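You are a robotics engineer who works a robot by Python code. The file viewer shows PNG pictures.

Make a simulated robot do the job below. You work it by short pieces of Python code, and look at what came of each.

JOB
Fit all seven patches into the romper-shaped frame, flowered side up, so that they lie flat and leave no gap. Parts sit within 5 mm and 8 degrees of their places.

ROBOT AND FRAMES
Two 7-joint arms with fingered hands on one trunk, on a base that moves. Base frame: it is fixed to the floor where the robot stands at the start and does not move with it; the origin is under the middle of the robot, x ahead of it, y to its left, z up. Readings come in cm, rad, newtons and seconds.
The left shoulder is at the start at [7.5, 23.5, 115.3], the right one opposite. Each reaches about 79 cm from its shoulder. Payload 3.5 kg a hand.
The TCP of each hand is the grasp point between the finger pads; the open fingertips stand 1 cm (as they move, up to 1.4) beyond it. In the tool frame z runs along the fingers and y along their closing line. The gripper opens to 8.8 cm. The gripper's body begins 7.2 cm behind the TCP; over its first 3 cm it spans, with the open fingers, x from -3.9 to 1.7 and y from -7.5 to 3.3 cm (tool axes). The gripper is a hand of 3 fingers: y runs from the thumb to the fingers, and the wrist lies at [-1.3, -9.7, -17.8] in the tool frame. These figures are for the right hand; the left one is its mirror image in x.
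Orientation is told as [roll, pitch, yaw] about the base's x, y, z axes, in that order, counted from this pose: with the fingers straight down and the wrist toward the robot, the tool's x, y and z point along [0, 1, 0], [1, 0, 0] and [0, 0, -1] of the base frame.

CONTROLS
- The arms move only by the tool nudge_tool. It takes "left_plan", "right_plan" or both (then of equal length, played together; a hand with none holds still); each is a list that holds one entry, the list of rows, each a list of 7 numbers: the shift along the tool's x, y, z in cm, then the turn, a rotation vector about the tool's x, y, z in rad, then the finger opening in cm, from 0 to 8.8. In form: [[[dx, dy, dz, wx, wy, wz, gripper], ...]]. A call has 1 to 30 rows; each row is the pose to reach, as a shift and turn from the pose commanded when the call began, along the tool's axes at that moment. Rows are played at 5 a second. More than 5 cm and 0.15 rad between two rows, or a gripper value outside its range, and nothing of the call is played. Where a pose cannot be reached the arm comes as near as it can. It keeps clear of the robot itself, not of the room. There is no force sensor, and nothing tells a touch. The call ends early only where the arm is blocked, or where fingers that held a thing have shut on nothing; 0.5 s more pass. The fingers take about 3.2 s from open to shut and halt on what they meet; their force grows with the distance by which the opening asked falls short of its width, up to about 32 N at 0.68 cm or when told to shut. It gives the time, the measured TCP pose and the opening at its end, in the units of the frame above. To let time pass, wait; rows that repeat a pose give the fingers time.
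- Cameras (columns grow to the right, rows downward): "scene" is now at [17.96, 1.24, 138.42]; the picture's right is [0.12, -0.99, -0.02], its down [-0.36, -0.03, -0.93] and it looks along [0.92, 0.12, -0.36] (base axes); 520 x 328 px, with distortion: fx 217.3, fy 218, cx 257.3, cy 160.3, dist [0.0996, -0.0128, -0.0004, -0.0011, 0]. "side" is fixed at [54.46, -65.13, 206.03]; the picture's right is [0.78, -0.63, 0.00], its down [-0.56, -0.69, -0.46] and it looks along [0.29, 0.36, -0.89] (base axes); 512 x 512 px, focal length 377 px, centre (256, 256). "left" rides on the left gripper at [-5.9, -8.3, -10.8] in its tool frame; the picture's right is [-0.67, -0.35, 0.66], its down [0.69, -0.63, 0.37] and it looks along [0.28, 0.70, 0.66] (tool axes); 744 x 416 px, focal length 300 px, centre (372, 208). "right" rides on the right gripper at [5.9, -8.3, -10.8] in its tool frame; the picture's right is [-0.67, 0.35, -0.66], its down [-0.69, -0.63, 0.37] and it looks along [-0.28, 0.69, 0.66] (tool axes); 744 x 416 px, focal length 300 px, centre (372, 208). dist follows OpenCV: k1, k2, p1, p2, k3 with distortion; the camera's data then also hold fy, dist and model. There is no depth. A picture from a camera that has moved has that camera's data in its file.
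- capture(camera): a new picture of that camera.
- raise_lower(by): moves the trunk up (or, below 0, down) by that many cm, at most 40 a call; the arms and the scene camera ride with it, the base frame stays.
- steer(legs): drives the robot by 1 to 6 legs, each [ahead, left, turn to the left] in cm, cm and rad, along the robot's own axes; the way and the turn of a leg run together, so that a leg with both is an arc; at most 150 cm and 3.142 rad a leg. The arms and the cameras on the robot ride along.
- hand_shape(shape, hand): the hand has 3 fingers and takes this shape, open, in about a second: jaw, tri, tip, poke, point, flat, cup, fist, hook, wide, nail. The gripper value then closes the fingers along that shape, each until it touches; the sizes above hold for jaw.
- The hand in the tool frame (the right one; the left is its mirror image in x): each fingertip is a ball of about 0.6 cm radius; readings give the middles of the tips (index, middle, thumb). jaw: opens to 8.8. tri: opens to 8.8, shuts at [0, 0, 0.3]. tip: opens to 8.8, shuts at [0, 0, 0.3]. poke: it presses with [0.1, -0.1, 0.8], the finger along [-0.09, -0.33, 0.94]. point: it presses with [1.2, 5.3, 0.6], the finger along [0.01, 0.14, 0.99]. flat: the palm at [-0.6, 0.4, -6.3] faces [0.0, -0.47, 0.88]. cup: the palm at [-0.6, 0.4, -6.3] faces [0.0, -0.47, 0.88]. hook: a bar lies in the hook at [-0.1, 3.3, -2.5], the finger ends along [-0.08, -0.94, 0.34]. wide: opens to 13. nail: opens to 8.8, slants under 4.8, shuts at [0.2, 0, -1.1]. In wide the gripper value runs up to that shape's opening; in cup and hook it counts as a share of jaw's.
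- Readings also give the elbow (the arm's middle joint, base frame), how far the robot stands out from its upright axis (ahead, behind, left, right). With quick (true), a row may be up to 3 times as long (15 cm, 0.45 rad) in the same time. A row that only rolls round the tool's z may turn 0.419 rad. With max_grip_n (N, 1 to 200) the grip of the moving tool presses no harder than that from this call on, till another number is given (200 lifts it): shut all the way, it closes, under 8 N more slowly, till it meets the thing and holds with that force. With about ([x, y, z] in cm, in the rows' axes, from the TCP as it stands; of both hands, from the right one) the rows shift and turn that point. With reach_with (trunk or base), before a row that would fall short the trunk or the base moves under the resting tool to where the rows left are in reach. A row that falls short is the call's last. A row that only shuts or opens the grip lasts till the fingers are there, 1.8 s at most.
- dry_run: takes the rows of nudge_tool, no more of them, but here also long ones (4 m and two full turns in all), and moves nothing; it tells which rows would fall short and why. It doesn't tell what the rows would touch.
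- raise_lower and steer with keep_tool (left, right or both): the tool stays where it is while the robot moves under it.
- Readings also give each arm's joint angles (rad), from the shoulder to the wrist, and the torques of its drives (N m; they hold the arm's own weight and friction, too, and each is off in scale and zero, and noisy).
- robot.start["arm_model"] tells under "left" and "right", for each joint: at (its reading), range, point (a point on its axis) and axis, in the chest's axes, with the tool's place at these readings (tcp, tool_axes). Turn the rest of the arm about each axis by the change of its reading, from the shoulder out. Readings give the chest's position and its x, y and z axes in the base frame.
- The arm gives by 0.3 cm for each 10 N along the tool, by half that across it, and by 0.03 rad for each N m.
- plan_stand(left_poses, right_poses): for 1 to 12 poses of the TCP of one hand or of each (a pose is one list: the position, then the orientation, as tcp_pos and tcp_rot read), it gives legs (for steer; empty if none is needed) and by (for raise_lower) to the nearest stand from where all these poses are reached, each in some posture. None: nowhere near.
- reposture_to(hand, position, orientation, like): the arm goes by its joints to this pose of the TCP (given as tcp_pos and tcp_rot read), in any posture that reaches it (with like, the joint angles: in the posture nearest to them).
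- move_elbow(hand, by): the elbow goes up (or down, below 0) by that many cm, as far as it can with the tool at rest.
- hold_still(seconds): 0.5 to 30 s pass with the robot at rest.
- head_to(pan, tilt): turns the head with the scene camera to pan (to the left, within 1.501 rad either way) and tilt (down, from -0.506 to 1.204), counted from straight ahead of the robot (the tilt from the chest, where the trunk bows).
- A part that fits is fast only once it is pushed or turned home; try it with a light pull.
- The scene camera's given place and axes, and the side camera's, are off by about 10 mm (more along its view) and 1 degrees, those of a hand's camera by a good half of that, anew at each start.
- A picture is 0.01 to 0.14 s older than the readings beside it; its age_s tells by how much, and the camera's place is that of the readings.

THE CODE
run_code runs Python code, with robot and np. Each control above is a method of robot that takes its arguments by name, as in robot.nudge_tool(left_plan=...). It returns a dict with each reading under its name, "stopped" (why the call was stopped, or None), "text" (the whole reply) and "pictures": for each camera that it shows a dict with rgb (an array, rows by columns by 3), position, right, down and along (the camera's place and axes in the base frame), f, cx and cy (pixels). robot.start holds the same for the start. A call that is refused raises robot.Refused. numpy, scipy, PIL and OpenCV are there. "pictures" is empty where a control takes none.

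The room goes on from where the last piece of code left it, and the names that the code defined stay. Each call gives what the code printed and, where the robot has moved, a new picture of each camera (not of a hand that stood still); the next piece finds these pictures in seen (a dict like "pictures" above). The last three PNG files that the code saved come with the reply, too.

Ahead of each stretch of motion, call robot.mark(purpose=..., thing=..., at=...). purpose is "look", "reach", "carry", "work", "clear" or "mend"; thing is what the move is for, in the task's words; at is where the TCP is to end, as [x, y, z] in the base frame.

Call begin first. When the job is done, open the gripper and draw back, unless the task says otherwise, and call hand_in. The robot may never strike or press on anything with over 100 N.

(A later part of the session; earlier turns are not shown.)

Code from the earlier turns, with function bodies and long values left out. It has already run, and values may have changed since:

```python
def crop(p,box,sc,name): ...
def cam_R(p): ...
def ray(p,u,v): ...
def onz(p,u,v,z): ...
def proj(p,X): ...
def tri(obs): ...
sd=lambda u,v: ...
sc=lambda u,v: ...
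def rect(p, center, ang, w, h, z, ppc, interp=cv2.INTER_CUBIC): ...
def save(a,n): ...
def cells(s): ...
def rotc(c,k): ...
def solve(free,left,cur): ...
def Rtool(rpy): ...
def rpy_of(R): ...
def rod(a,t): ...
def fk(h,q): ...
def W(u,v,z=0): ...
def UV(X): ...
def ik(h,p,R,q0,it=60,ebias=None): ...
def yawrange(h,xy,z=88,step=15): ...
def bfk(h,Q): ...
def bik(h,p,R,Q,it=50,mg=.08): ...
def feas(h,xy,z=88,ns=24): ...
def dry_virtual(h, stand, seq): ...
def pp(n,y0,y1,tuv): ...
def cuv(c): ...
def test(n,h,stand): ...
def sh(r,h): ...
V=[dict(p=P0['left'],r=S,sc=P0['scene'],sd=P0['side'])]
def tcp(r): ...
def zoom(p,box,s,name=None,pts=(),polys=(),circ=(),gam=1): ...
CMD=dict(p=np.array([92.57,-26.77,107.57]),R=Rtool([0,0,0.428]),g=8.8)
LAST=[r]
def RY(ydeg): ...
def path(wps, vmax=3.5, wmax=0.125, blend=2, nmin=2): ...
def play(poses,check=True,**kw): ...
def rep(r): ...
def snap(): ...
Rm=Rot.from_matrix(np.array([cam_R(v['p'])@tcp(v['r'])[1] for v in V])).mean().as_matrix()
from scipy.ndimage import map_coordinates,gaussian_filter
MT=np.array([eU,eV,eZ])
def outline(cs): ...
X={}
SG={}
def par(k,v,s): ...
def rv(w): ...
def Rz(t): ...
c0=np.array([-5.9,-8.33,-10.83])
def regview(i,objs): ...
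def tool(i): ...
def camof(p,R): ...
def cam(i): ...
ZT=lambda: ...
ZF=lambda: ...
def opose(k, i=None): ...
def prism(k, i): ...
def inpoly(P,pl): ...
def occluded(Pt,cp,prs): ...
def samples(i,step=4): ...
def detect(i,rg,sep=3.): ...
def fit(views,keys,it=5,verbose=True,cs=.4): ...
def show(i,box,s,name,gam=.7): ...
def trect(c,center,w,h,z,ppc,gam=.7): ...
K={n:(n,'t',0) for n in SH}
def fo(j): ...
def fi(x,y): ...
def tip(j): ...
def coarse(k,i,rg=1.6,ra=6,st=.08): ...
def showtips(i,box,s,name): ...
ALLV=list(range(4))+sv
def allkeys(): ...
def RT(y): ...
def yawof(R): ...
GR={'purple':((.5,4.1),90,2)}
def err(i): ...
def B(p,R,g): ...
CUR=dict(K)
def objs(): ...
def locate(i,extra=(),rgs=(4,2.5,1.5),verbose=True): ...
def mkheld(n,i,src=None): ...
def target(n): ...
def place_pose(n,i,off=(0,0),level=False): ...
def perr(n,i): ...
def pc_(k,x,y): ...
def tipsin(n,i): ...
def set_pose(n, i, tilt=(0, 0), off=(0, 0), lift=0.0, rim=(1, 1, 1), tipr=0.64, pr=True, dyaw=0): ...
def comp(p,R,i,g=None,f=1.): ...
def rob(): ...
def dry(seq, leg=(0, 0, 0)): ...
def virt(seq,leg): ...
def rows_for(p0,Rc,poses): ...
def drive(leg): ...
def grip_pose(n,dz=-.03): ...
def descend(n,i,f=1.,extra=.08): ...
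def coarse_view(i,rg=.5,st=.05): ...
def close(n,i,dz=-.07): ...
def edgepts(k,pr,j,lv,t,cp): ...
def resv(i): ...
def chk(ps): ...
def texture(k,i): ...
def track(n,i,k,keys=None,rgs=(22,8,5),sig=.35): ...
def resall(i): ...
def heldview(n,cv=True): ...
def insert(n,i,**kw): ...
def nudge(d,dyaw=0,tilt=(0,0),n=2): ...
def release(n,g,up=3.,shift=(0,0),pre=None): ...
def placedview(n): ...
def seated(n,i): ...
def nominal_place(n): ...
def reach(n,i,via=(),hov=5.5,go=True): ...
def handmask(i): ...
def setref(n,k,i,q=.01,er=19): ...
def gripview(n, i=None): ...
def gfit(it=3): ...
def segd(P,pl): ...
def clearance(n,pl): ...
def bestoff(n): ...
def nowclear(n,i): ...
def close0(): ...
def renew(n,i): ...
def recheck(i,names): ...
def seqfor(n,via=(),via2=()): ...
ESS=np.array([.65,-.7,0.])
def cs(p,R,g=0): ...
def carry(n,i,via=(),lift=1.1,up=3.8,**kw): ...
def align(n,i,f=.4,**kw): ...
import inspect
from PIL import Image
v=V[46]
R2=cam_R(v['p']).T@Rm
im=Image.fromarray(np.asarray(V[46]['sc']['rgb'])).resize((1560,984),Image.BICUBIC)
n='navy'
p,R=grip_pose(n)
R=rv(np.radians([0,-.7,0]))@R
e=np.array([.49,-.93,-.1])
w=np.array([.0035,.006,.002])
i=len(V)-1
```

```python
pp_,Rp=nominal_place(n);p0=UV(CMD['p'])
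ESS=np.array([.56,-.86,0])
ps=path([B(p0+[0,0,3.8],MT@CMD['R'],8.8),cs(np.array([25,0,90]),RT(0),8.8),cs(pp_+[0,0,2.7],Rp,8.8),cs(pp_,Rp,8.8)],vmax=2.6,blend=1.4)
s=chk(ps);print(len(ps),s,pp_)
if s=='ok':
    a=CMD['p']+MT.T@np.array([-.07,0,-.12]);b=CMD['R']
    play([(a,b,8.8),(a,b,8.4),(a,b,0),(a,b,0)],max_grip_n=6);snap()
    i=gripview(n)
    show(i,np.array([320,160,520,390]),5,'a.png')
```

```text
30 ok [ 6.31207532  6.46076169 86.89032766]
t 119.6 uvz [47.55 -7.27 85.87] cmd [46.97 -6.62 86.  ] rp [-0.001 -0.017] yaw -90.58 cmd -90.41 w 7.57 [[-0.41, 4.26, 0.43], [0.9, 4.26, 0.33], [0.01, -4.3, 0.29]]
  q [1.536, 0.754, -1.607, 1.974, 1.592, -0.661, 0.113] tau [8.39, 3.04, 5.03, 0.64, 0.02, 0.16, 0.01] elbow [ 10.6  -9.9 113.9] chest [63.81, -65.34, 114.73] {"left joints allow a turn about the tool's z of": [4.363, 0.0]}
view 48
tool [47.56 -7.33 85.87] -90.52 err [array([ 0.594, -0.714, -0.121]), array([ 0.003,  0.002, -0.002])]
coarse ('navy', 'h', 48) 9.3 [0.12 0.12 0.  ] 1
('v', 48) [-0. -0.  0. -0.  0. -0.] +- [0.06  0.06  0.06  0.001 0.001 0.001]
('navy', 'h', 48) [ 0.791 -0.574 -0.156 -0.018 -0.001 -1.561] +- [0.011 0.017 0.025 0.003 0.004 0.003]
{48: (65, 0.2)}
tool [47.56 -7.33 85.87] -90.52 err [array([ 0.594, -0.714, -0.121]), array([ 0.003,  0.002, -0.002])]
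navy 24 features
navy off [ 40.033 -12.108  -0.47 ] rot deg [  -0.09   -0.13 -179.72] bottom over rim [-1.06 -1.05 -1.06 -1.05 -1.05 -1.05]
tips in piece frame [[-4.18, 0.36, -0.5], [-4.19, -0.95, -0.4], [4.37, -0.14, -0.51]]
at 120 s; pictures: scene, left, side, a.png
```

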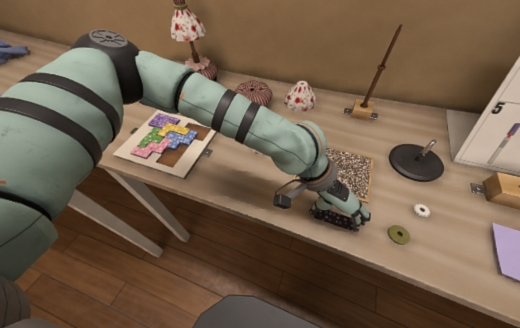

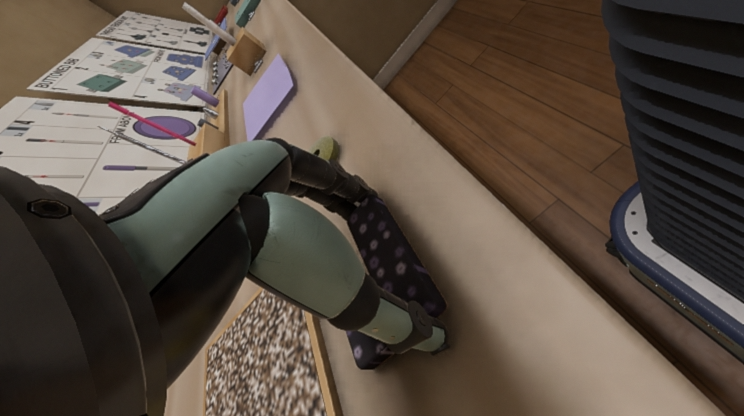

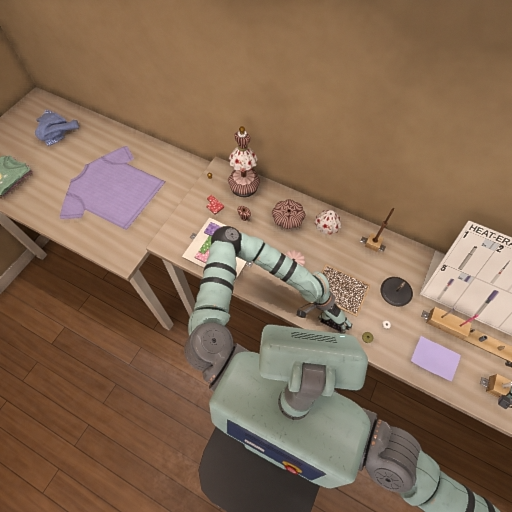

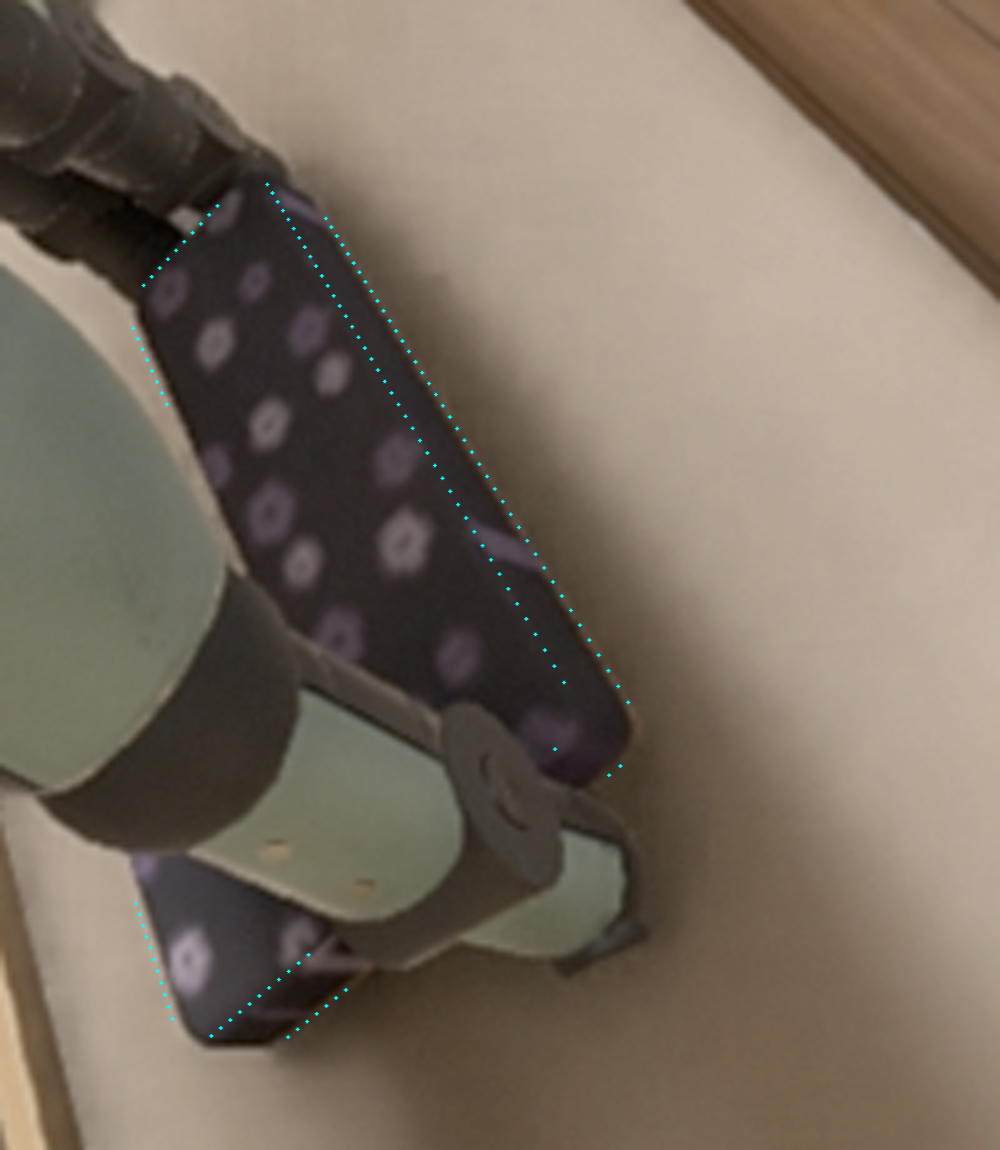

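```python
X[('v',48)][:3]=X[('v',47)][:3]
k=mkheld(n,i,K[n]);SG[k][:]=[.5,.5,.05,.004,.004,.1];print(X[k])
locate(i,[k],rgs=(3,2,1.5));perr(n,i);tipsin(n,i)
show(i,np.array([320,160,520,390]),5,'a.png')
```

```text
[ 0.7634016  -0.63480732 -0.09631451 -0.01666636  0.00046935 -1.56685805]
('v', 48) [-0. -0. -0.  0. -0. -0.] +- [0.06  0.06  0.06  0.001 0.001 0.001]
('navy', 'h', 48) [ 0.833 -0.516 -0.036 -0.015 -0.003 -1.561] +- [0.013 0.016 0.029 0.003 0.004 0.003]
{48: (67, 0.26)}
tool [47.56 -7.33 85.87] -90.52 err [array([ 0.594, -0.714, -0.121]), array([ 0.003,  0.002, -0.002])]
navy off [ 40.093 -12.067  -0.59 ] rot deg [   0.17   -0.33 -179.69] bottom over rim [-1.16 -1.17 -1.18 -1.19 -1.17 -1.16]
tips in piece frame [[-4.12, 0.41, -0.4], [-4.13, -0.9, -0.3], [4.44, -0.1, -0.38]]
at 120 s; pictures: a.png
```

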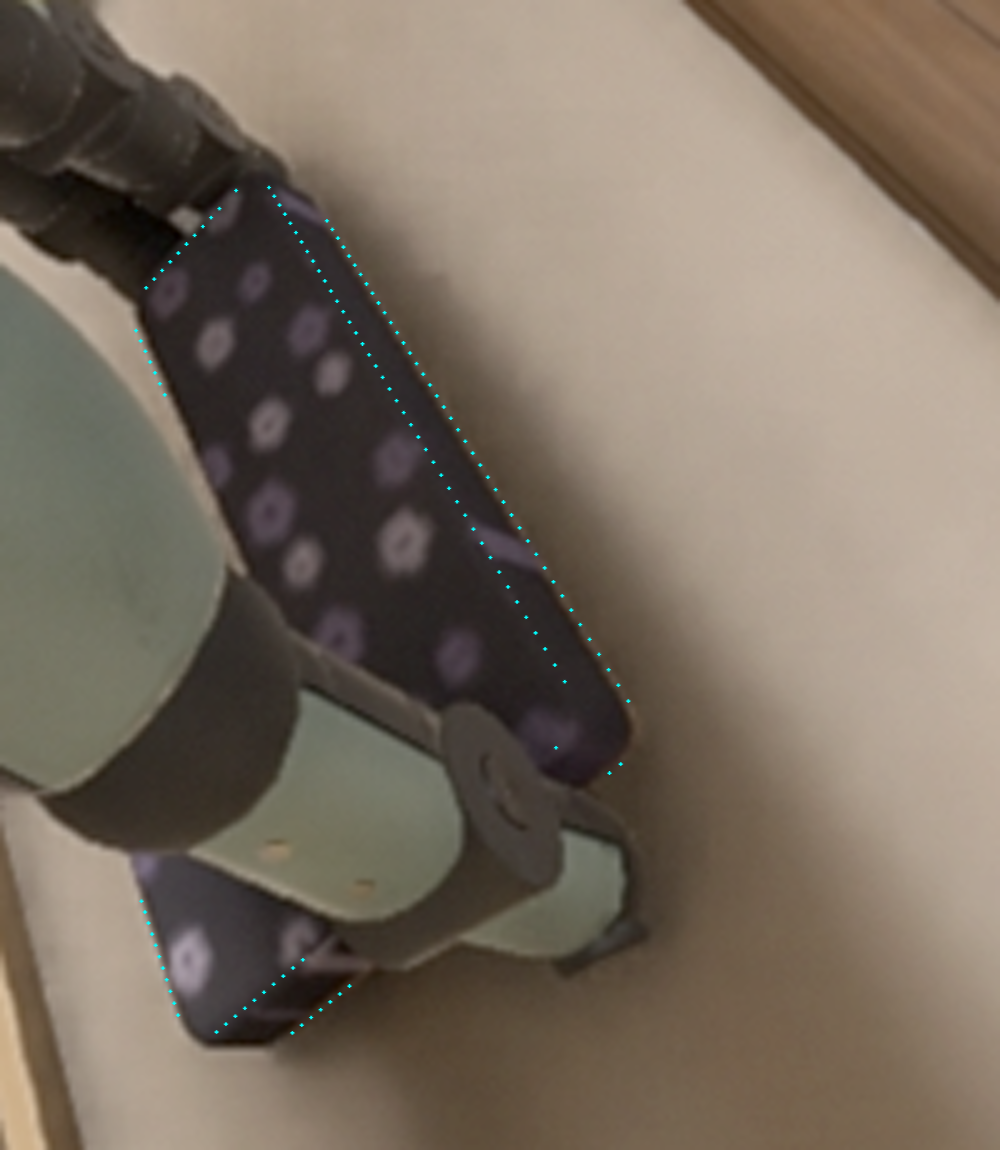

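```python
def lin(i): V[i]['im']=gaussian_filter((np.asarray(V[i]['p']['rgb'],float)/255)**2.2*400,(.5,.5,0))
for j in (46,47,48):lin(j)
for _ in range(2):
    for j in (46,47):detect(j,2)
    fit([46,47],[('v',46),('v',47),K[n]],it=4,verbose=_==1)
k=mkheld(n,i,K[n]);SG[k][:]=[.5,.5,.05,.004,.004,.1];print(X[k])
locate(i,[k],rgs=(3,2,1.5));perr(n,i);tipsin(n,i)
show(i,np.array([320,160,520,390]),5,'a.png',gam=.45)
```

```text
('v', 46) [ 0.     0.012  0.047  0.     0.    -0.   ] +- [0.06  0.048 0.053 0.001 0.001 0.001]
('v', 47) [ 0.    -0.012 -0.022 -0.    -0.     0.   ] +- [0.06  0.048 0.053 0.001 0.001 0.001]
('navy', 't', 0) [46.908 -6.671  3.139] +- [0.076 0.05  0.004]
{46: (36, 0.14), 47: (15, 0.12)}
[ 0.65349051 -0.65565453 -0.18274008 -0.01666636  0.00046935 -1.56402484]
('v', 48) [ 0.  0. -0. -0. -0. -0.] +- [0.06  0.06  0.06  0.001 0.001 0.001]
('navy', 'h', 48) [ 0.699 -0.534 -0.158 -0.018  0.    -1.558] +- [0.036 0.051 0.045 0.004 0.004 0.005]
{48: (18, 0.12)}
tool [47.56 -7.33 85.87] -90.52 err [array([ 0.594, -0.714, -0.121]), array([ 0.003,  0.002, -0.002])]
navy off [ 40.072 -12.2    -0.468] rot deg [  -0.08    0.   -179.5 ] bottom over rim [-1.05 -1.05 -1.05 -1.05 -1.05 -1.05]
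tips in piece frame [[-4.14, 0.29, -0.5], [-4.15, -1.02, -0.4], [4.42, -0.24, -0.51]]
at 120 s; pictures: a.png
```

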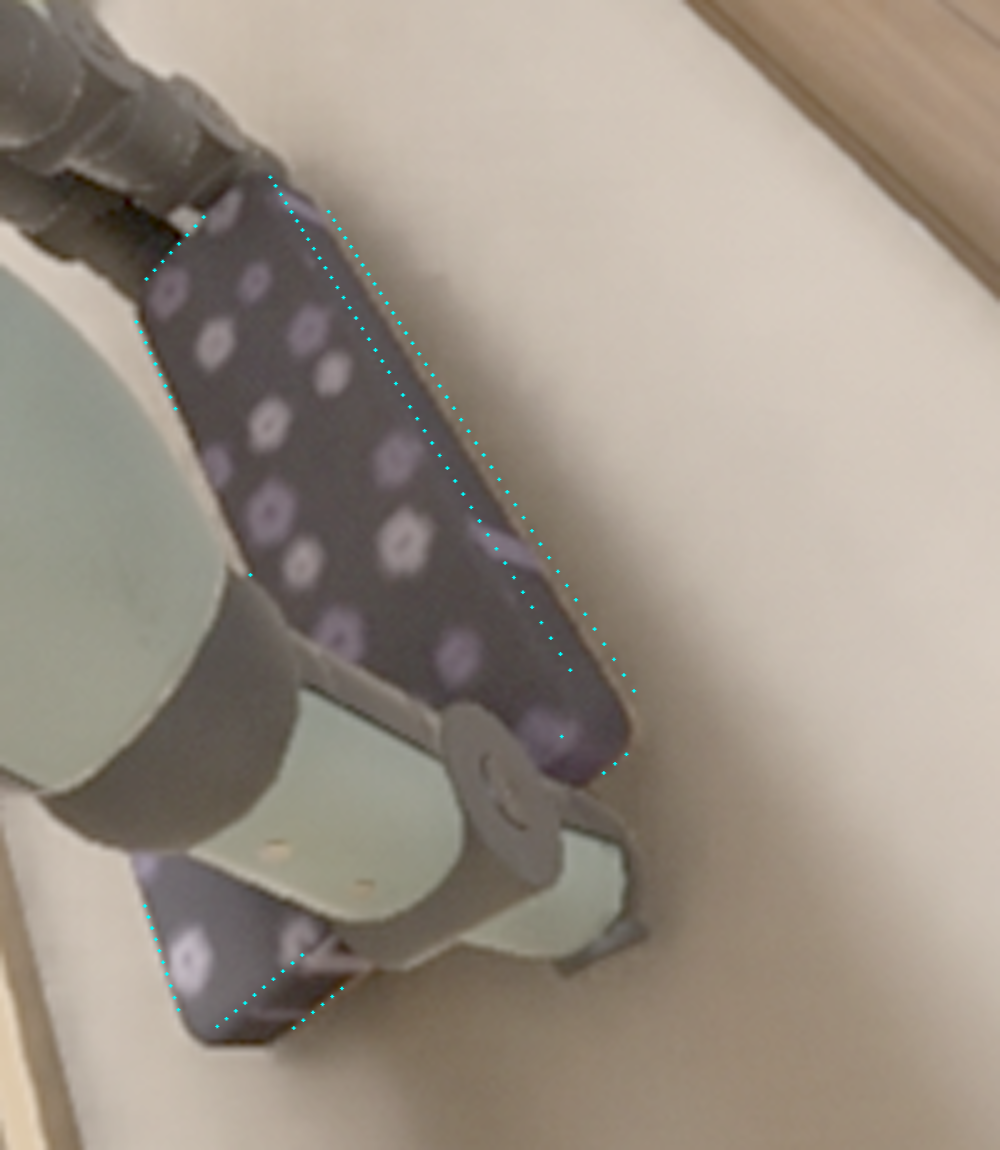

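```python
for j in (46,47,48):V[j]['im']=gaussian_filter(np.asarray(V[j]['p']['rgb'],float),(.5,.5,0))
for j in (46,47,48):
    if j in ALLV:ALLV.remove(j)
gfit()
X[k][:]=[.755,-.59,-.15,-.018,0,-1.560];setref(n,k,i);tipsin(n,i)
off,dy=bestoff(n)
i=carry(n,i,via=[(np.array([25,0,90.5]),RT(0))],lift=1.0,rim=(1,1,1),tilt=(2.5,0),off=off,dyaw=dy)
nowclear(n,i)
show(i,np.array([300,130,540,410]),4,'a.png',gam=.55)
```

```text
purple [-0.088  0.118] 0.27
green [-0.106  0.023] -0.25
yellow [-0.176  0.075] -0.44
blue [-0.105 -0.077] -0.25
pink [-0.048  0.082] 0.09
navy 24 features
tips in piece frame [[-4.2, 0.33, -0.49], [-4.21, -0.98, -0.39], [4.36, -0.18, -0.51]]
best ((np.float64(0.0), np.float64(0.0)), 0, {'frame': np.float64(0.14), 'yellow': np.float64(0.13), 'blue': np.float64(0.27)})
tip clearance [1.11 1.1  1.  ] bottom over floor [1.64 1.64 1.52 1.52 1.74 1.74]
29 ok
t 125.9 uvz [ 6.38  6.09 88.13] cmd [ 5.82  7.16 88.05] rp [-0.046 -0.018] yaw 89.32 cmd 89.05 w 7.52 [[-0.41, 4.26, 0.43], [0.9, 4.26, 0.33], [0.01, -4.3, 0.29]]
  q [1.876, 1.107, -2.182, 1.693, 1.822, -1.587, 3.011] tau [9.82, 2.39, 4.25, -1.97, -0.07, -0.3, -0.05] elbow [  3.8 -14.6 124. ] chest [63.85, -65.26, 114.57] {"left joints allow a turn about the tool's z of": [1.745, -0.175]}
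view 49
tracked 21 median px 0.11 [ 0.784 -0.581 -0.107 -0.022 -0.037 -1.561]
tool [ 6.37  6.24 88.1 ] 89.27 err [array([ 0.553, -0.92 ,  0.053]), array([0.   , 0.   , 0.004])]
('v', 49) [ 0.019  0.173 -0.023  0.     0.    -0.001] +- [0.004 0.005 0.011 0.001 0.001 0.   ]
('navy', 'h', 49) [ 0.771 -0.594 -0.118 -0.023 -0.044 -1.561] +- [0.014 0.019 0.026 0.004 0.005 0.002]
{49: (385, 0.15)}
tool [ 6.37  6.25 88.1 ] 89.26 err [array([ 0.556, -0.919,  0.056]), array([0.   , 0.   , 0.004])]
navy off [ 0.    -0.11   1.684] rot deg [ 5.02 -0.39  0.04] bottom over rim [1.03 1.06 0.84 0.85 1.29 1.24]
tips in piece frame [[-4.2, 0.32, -0.49], [-4.21, -0.98, -0.33], [4.35, -0.18, -0.52]]
clearance {'frame': np.float64(0.13), 'yellow': np.float64(0.12), 'blue': np.float64(0.26)}
at 126 s; pictures: scene, left, side, a.png
```

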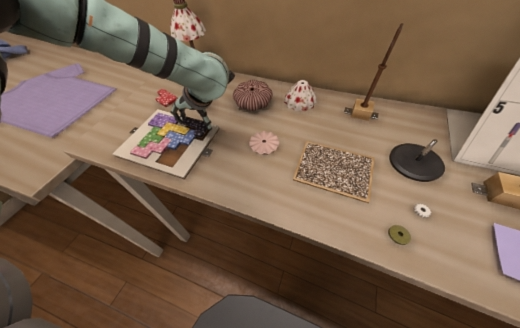

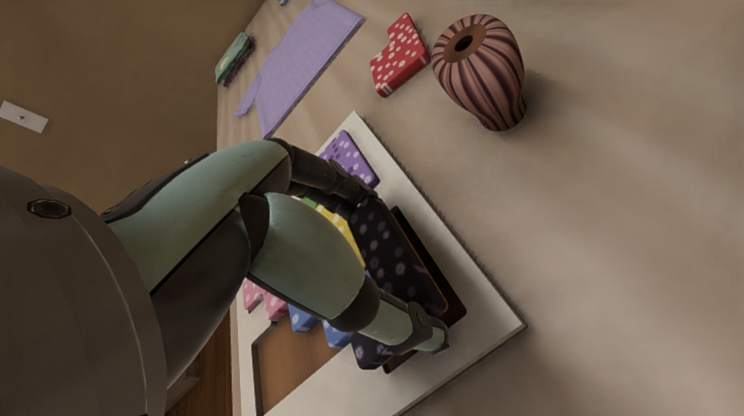

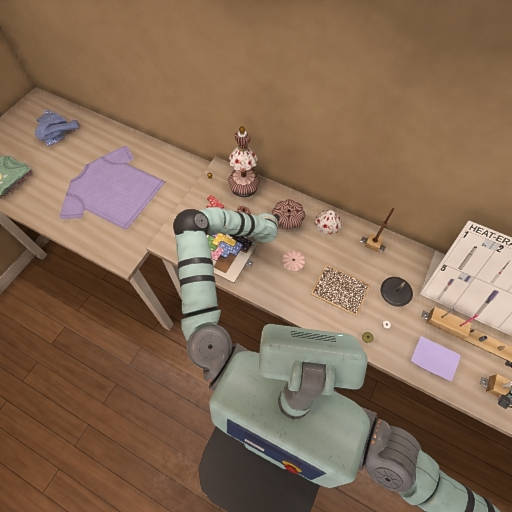

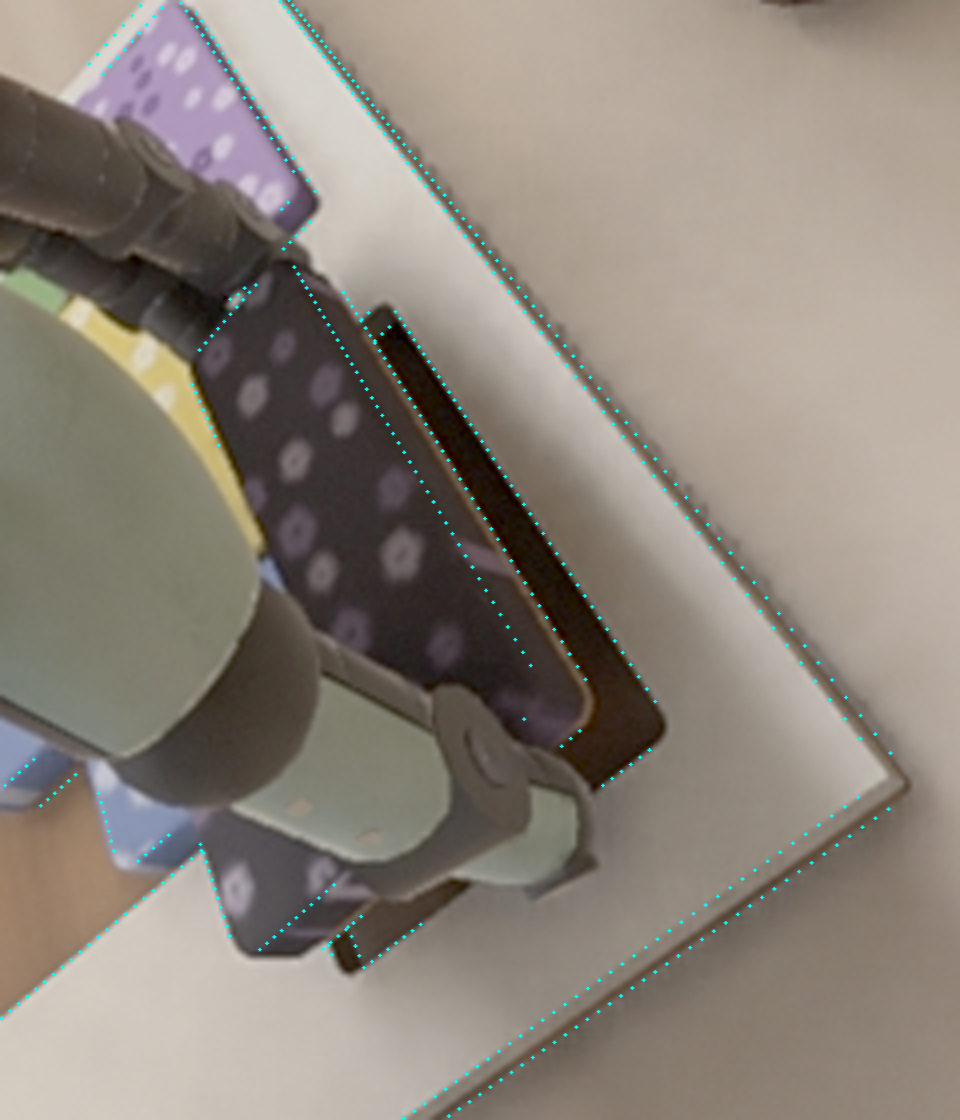

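```python
off=(0,-.06)
i=align(n,i,f=.7,rim=(1,1,1),lift=.36,tilt=(4.5,-.5),off=off,dyaw=0)
show(i,np.array([330,170,490,390]),6,'a.png',gam=.5)
```

```text
tip clearance [0.43 0.44 0.36] bottom over floor [0.9  0.95 0.74 0.76 1.16 1.09]
t 127.0 uvz [ 6.44  6.42 87.4 ] cmd [ 5.81  7.13 87.34] rp [-0.035 -0.017] yaw 89.21 cmd 88.99 w 7.52 [[-0.41, 4.26, 0.43], [0.9, 4.26, 0.33], [0.01, -4.3, 0.29]]
  q [1.857, 1.094, -2.18, 1.676, 1.819, -1.576, 3.002] tau [9.6, 3.57, 4.37, -1.63, -0.17, -0.43, -0.02] elbow [  4.1 -14.7 123.7] chest [63.87, -65.28, 114.56] {"left joints allow a turn about the tool's z of": [1.745, -0.175]}
view 50
tracked 21 median px 0.1 [ 0.784 -0.582 -0.107 -0.022 -0.038 -1.562]
tool [ 6.38  6.24 87.29] 89.19 err [array([ 0.574, -0.885, -0.043]), array([-0.001,  0.002,  0.004])]
('v', 50) [ 0.008 -0.052 -0.072  0.    -0.001 -0.   ] +- [0.004 0.004 0.011 0.001 0.001 0.   ]
('navy', 'h', 50) [ 0.764 -0.605 -0.129 -0.023 -0.049 -1.561] +- [0.013 0.019 0.025 0.004 0.005 0.002]
{50: (407, 0.18)}
tool [ 6.39  6.25 87.3 ] 89.17 err [array([ 0.58 , -0.884, -0.038]), array([-0.001,  0.001,  0.003])]
navy off [ 0.026 -0.104  0.898] rot deg [ 4.73 -0.48 -0.08] bottom over rim [0.24 0.28 0.07 0.09 0.5  0.44]
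tips in piece frame [[-4.22, 0.31, -0.5], [-4.23, -0.99, -0.34], [4.34, -0.19, -0.54]]
clearance {'frame': np.float64(0.1), 'yellow': np.float64(0.13), 'blue': np.float64(0.26)}
at 127 s; pictures: scene, left, side, a.png
```

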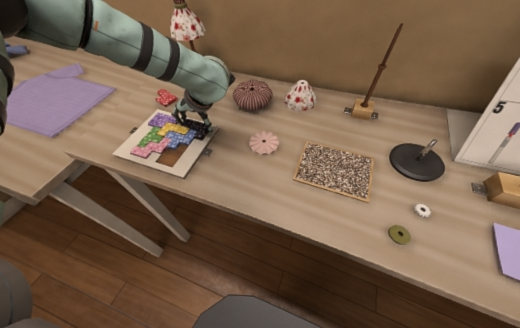

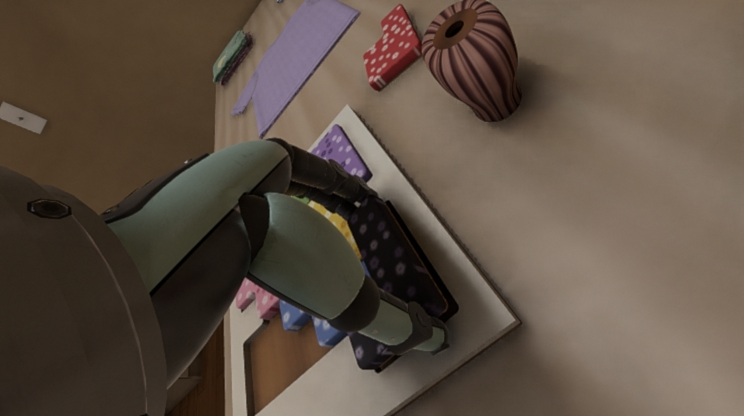

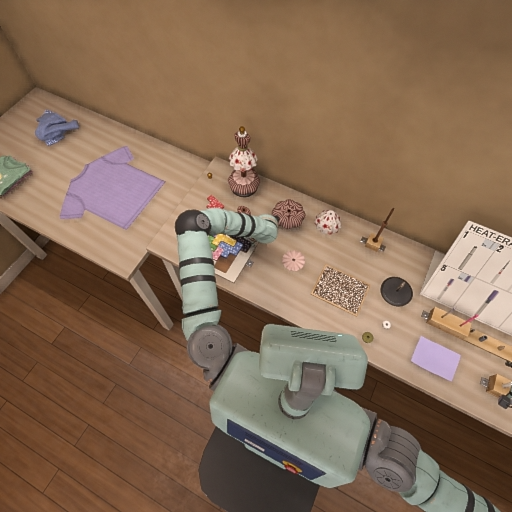

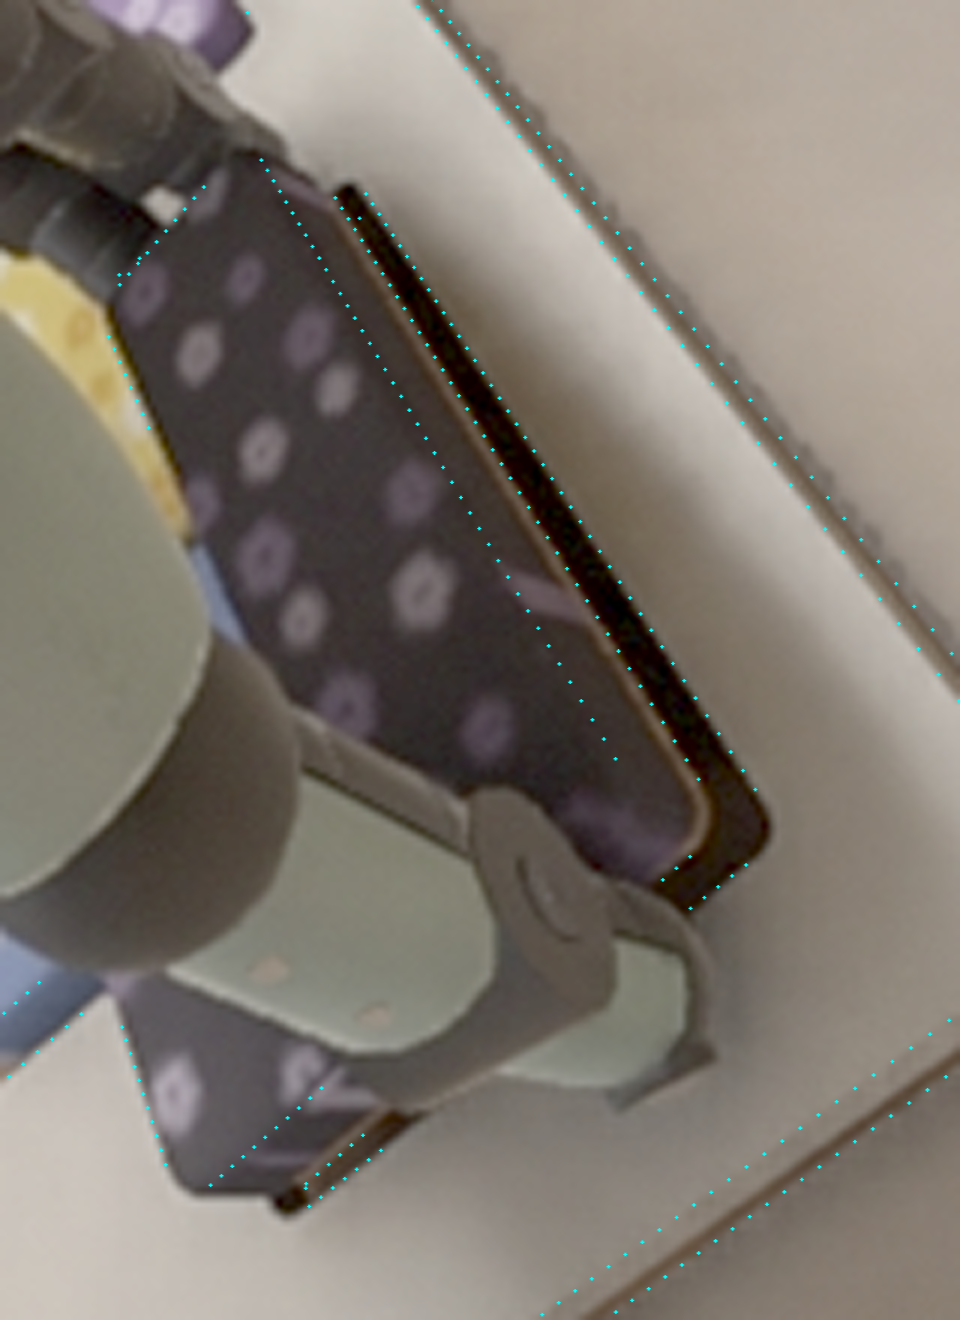

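```python
nudge([-.02,-.02,-.3],tilt=(-.4,0));i=heldview(n);nowclear(n,i)
set_pose(n,i,tilt=(4.3,-.5))
print([round(tip(j)(i)[2]-X['fz'][0],2) for j in range(3)])
show(i,np.array([330,170,490,390]),6,'a.png',gam=.5)
```

```text
t 127.7 uvz [ 6.28  6.34 87.02] cmd [ 5.79  7.11 87.04] rp [-0.035 -0.017] yaw 89.21 cmd 88.98 w 7.45 [[-0.53, 4.22, 0.34], [0.92, 4.11, 0.3], [0.01, -4.3, 0.29]]
  q [1.85, 1.089, -2.178, 1.667, 1.815, -1.571, 2.997] tau [8.78, 2.53, 4.52, -1.93, -0.12, -0.21, -0.03] elbow [  4.2 -14.3 123.2] chest [63.86, -65.29, 114.56] {"left joints allow a turn about the tool's z of": [1.745, -0.349]}
view 51
tracked 21 median px 0.08 [ 0.793 -0.612 -0.107 -0.02  -0.05  -1.563]
tool [ 6.31  6.34 87.06] 89.2 err [array([ 0.528, -0.769,  0.026]), array([0.006, 0.001, 0.004])]
('v', 51) [-0.006  0.005 -0.001 -0.001 -0.001 -0.   ] +- [0.004 0.004 0.011 0.001 0.001 0.   ]
('navy', 'h', 51) [ 0.784 -0.622 -0.112 -0.019 -0.057 -1.563] +- [0.014 0.02  0.027 0.004 0.005 0.002]
{51: (382, 0.16)}
tool [ 6.32  6.34 87.07] 89.18 err [array([ 0.533, -0.766,  0.031]), array([0.006, 0.001, 0.003])]
navy off [-0.024 -0.025  0.65 ] rot deg [ 5.22 -0.28 -0.16] bottom over rim [ 0.    0.03 -0.21 -0.2   0.25  0.22]
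tips in piece frame [[-4.19, 0.44, -0.43], [-4.09, -1.0, -0.31], [4.33, -0.17, -0.52]]
clearance {'frame': np.float64(0.06), 'yellow': np.float64(0.22), 'blue': np.float64(0.26)}
tip clearance [0.08 0.07 0.  ] bottom over floor [0.54 0.58 0.39 0.41 0.78 0.72]
[np.float64(0.78), np.float64(0.77), np.float64(0.68)]
at 128 s; pictures: scene, side, a.png
```

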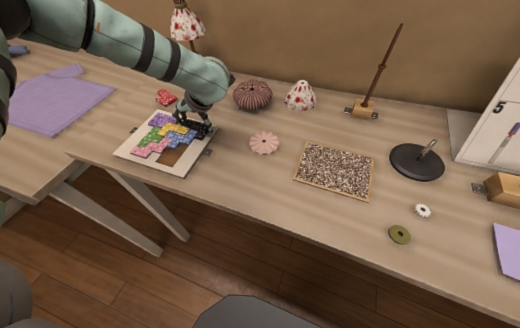

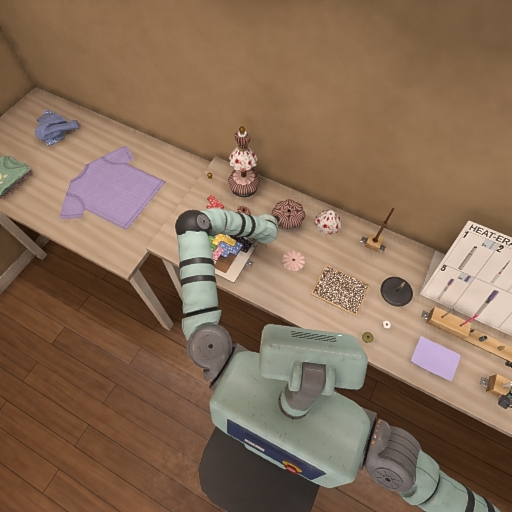

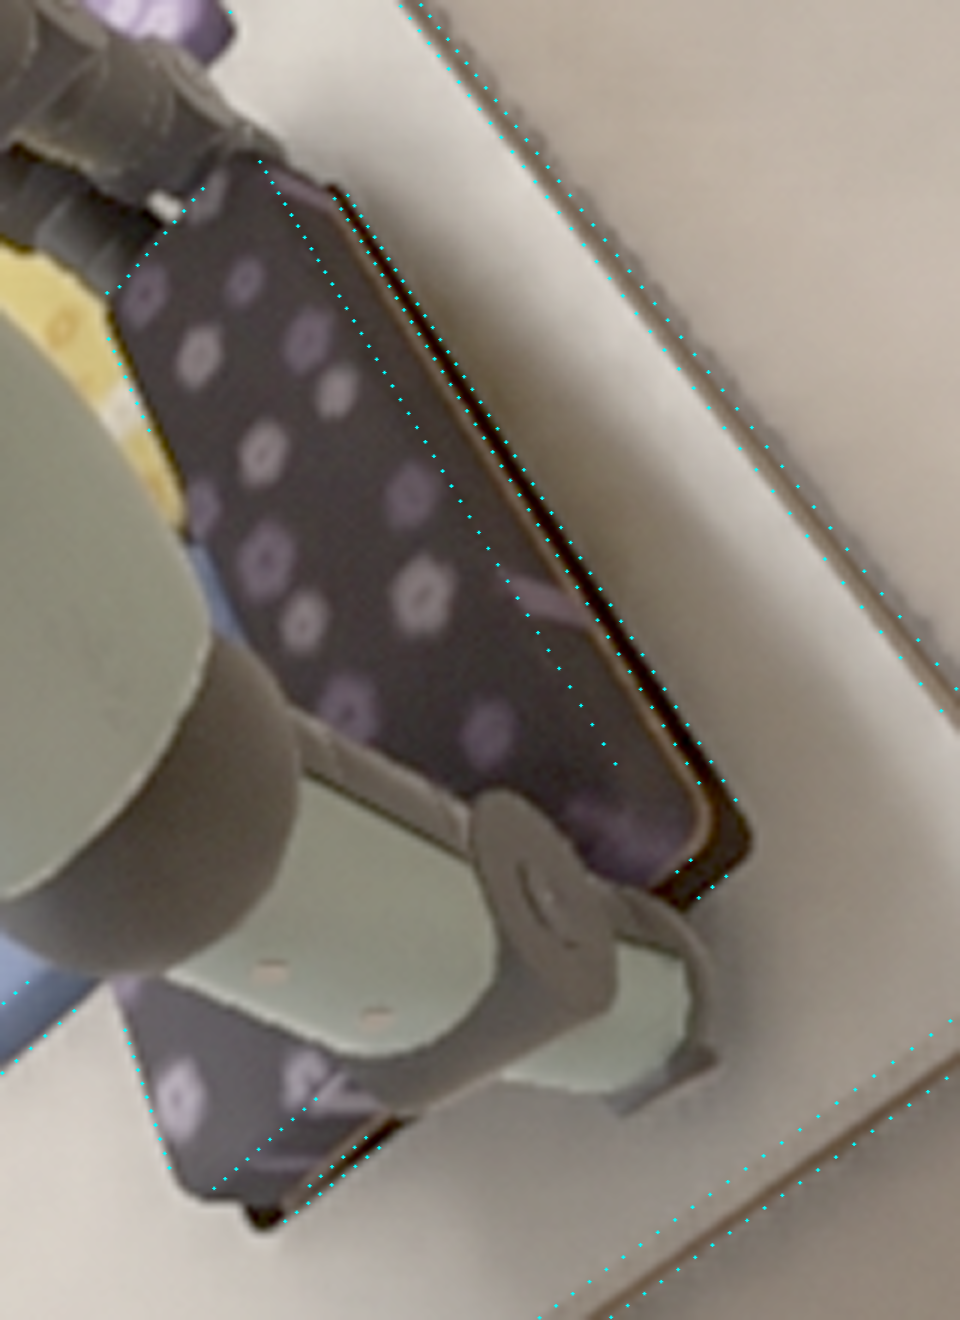

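```python
pre=B(UV(CMD['p'])+[.01,-.11,-.02],rv(np.radians([-.6,0,0]))@MT@CMD['R'],0)
release(n,8.7,pre=pre);i=placedview(n)
show(i,np.array([330,170,520,400]),5,'a.png',gam=.5)
```

```text
t 128.2 uvz [ 6.29  6.28 86.99] cmd [ 5.8   7.   87.02] rp [-0.021 -0.022] yaw 89.15 cmd 88.98 w 7.45 [[-0.53, 4.22, 0.34], [0.92, 4.11, 0.3], [0.01, -4.3, 0.29]]
  q [1.85, 1.082, -2.18, 1.66, 1.827, -1.581, 2.991] tau [9.64, 3.62, 4.09, -1.49, -0.08, -0.28, -0.03] elbow [  4.2 -14.2 123.1] chest [63.88, -65.29, 114.56] {"left joints allow a turn about the tool's z of": [1.745, -0.349]}
t 130.6 uvz [ 6.46  6.12 90.17] cmd [ 5.8   7.   90.02] rp [-0.002 -0.007] yaw 89.21 cmd 88.98 w 8.24 [[-0.51, 4.8, 0.32], [0.87, 5.02, 0.29], [0.01, -5.02, 0.15]]
  q [1.918, 1.124, -2.175, 1.684, 1.904, -1.637, 2.951] tau [9.35, 2.18, 4.53, -1.98, -0.14, -0.45, 0.02] elbow [  3.6 -15.1 125. ] chest [63.86, -65.29, 114.56] {"left joints allow a turn about the tool's z of": [1.571, -0.349]}
view 52
tool [ 6.44  6.13 90.09] 89.16 err [array([ 0.643, -0.868,  0.072]), array([0.002, 0.007, 0.003])]
tracked 18 median px 0.1 [ 7.003  5.676 86.483 -0.03  -0.003  0.002]
('v', 52) [ 0.014 -0.028 -0.053  0.     0.    -0.   ] +- [0.005 0.008 0.012 0.001 0.001 0.001]
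('navy', 'x', 52) [ 7.04   5.7   86.552 -0.032 -0.007  0.003] +- [0.045 0.03  0.084 0.014 0.01  0.003]
{52: (351, 0.12)}
tool [ 6.44  6.13 90.09] 89.15 err [array([ 0.642, -0.865,  0.071]), array([0.002, 0.007, 0.003])]
navy off [0.084 0.127 0.059] rot deg [-1.85 -0.4   0.43] bottom over rim [-0.54 -0.5  -0.42 -0.4  -0.56 -0.61]
at 131 s; pictures: scene, left, side, a.png
```

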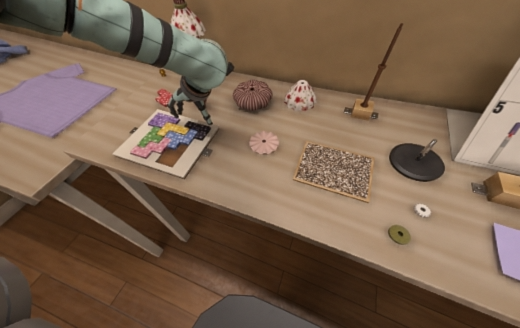

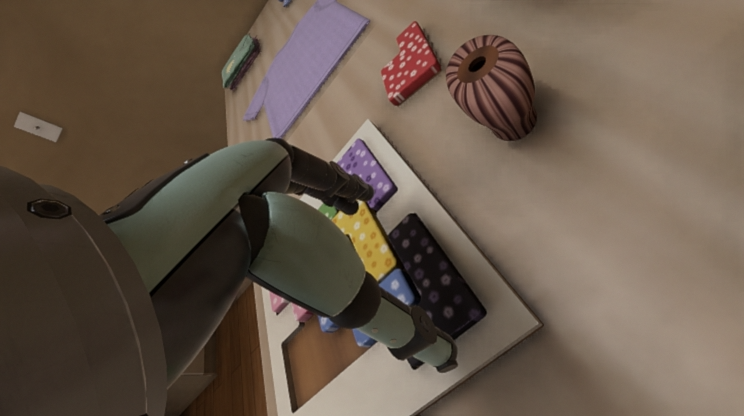

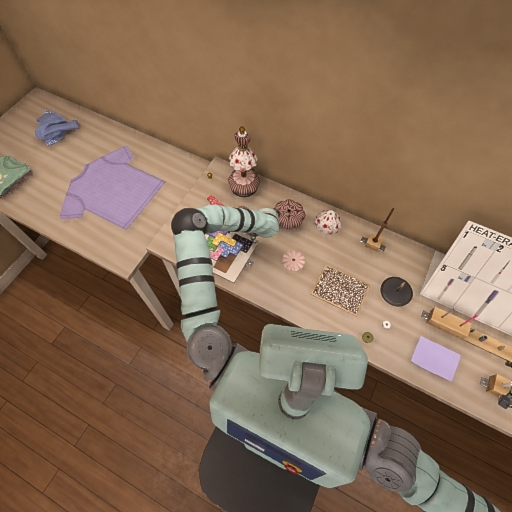

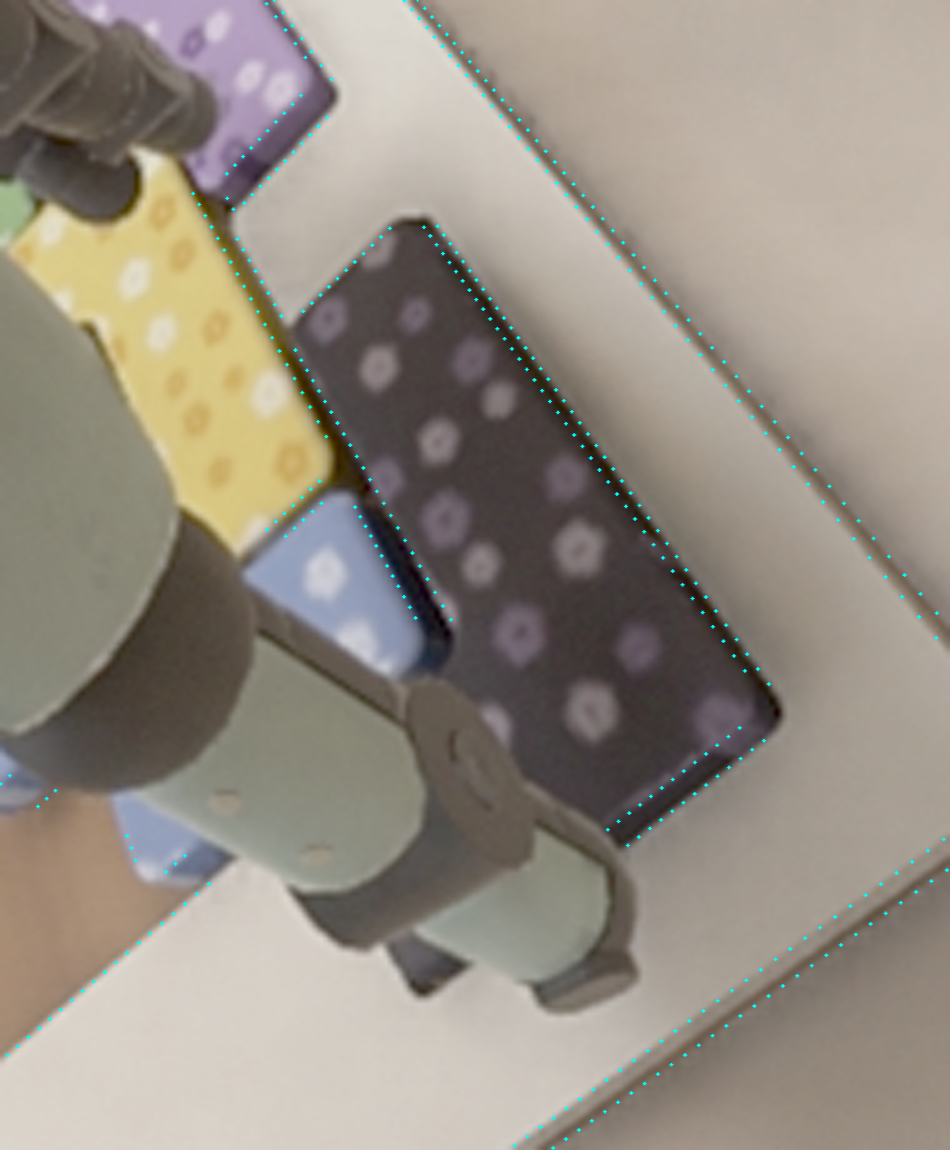

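```python
seated(n,i)
try: recheck(i,['yellow'])
except Exception as ex: print(ex)
n='red';locate(i,[K[n]],rgs=(3,2,1.5));p,R=grip_pose(n);print(p,np.degrees(yawof(R)))
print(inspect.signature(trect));
from PIL import ImageDraw
a=Image.fromarray(np.asarray(V[46]['sd']['rgb'])).crop((170,110,330,290)).resize((960,1080),Image.BICUBIC);a.save('a.png')
b=Image.fromarray(np.asarray(V[0]['sd']['rgb'])).crop((170,110,330,290)).resize((960,1080),Image.BICUBIC);b.save('b.png')
```

```text
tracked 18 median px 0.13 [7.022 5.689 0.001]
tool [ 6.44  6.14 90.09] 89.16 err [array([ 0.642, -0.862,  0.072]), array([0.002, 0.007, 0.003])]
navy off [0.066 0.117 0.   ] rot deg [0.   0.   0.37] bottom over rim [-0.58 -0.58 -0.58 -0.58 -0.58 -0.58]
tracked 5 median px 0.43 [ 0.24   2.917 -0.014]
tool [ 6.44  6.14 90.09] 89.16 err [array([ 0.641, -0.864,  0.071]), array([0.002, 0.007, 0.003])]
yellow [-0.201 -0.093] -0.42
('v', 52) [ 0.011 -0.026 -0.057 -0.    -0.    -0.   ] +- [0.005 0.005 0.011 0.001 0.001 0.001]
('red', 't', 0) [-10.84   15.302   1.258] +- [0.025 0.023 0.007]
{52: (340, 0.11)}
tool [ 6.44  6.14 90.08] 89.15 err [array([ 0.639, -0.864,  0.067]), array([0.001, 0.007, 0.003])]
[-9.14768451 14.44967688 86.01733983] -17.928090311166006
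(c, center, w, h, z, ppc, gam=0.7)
at 131 s; pictures: a.png, b.png
```

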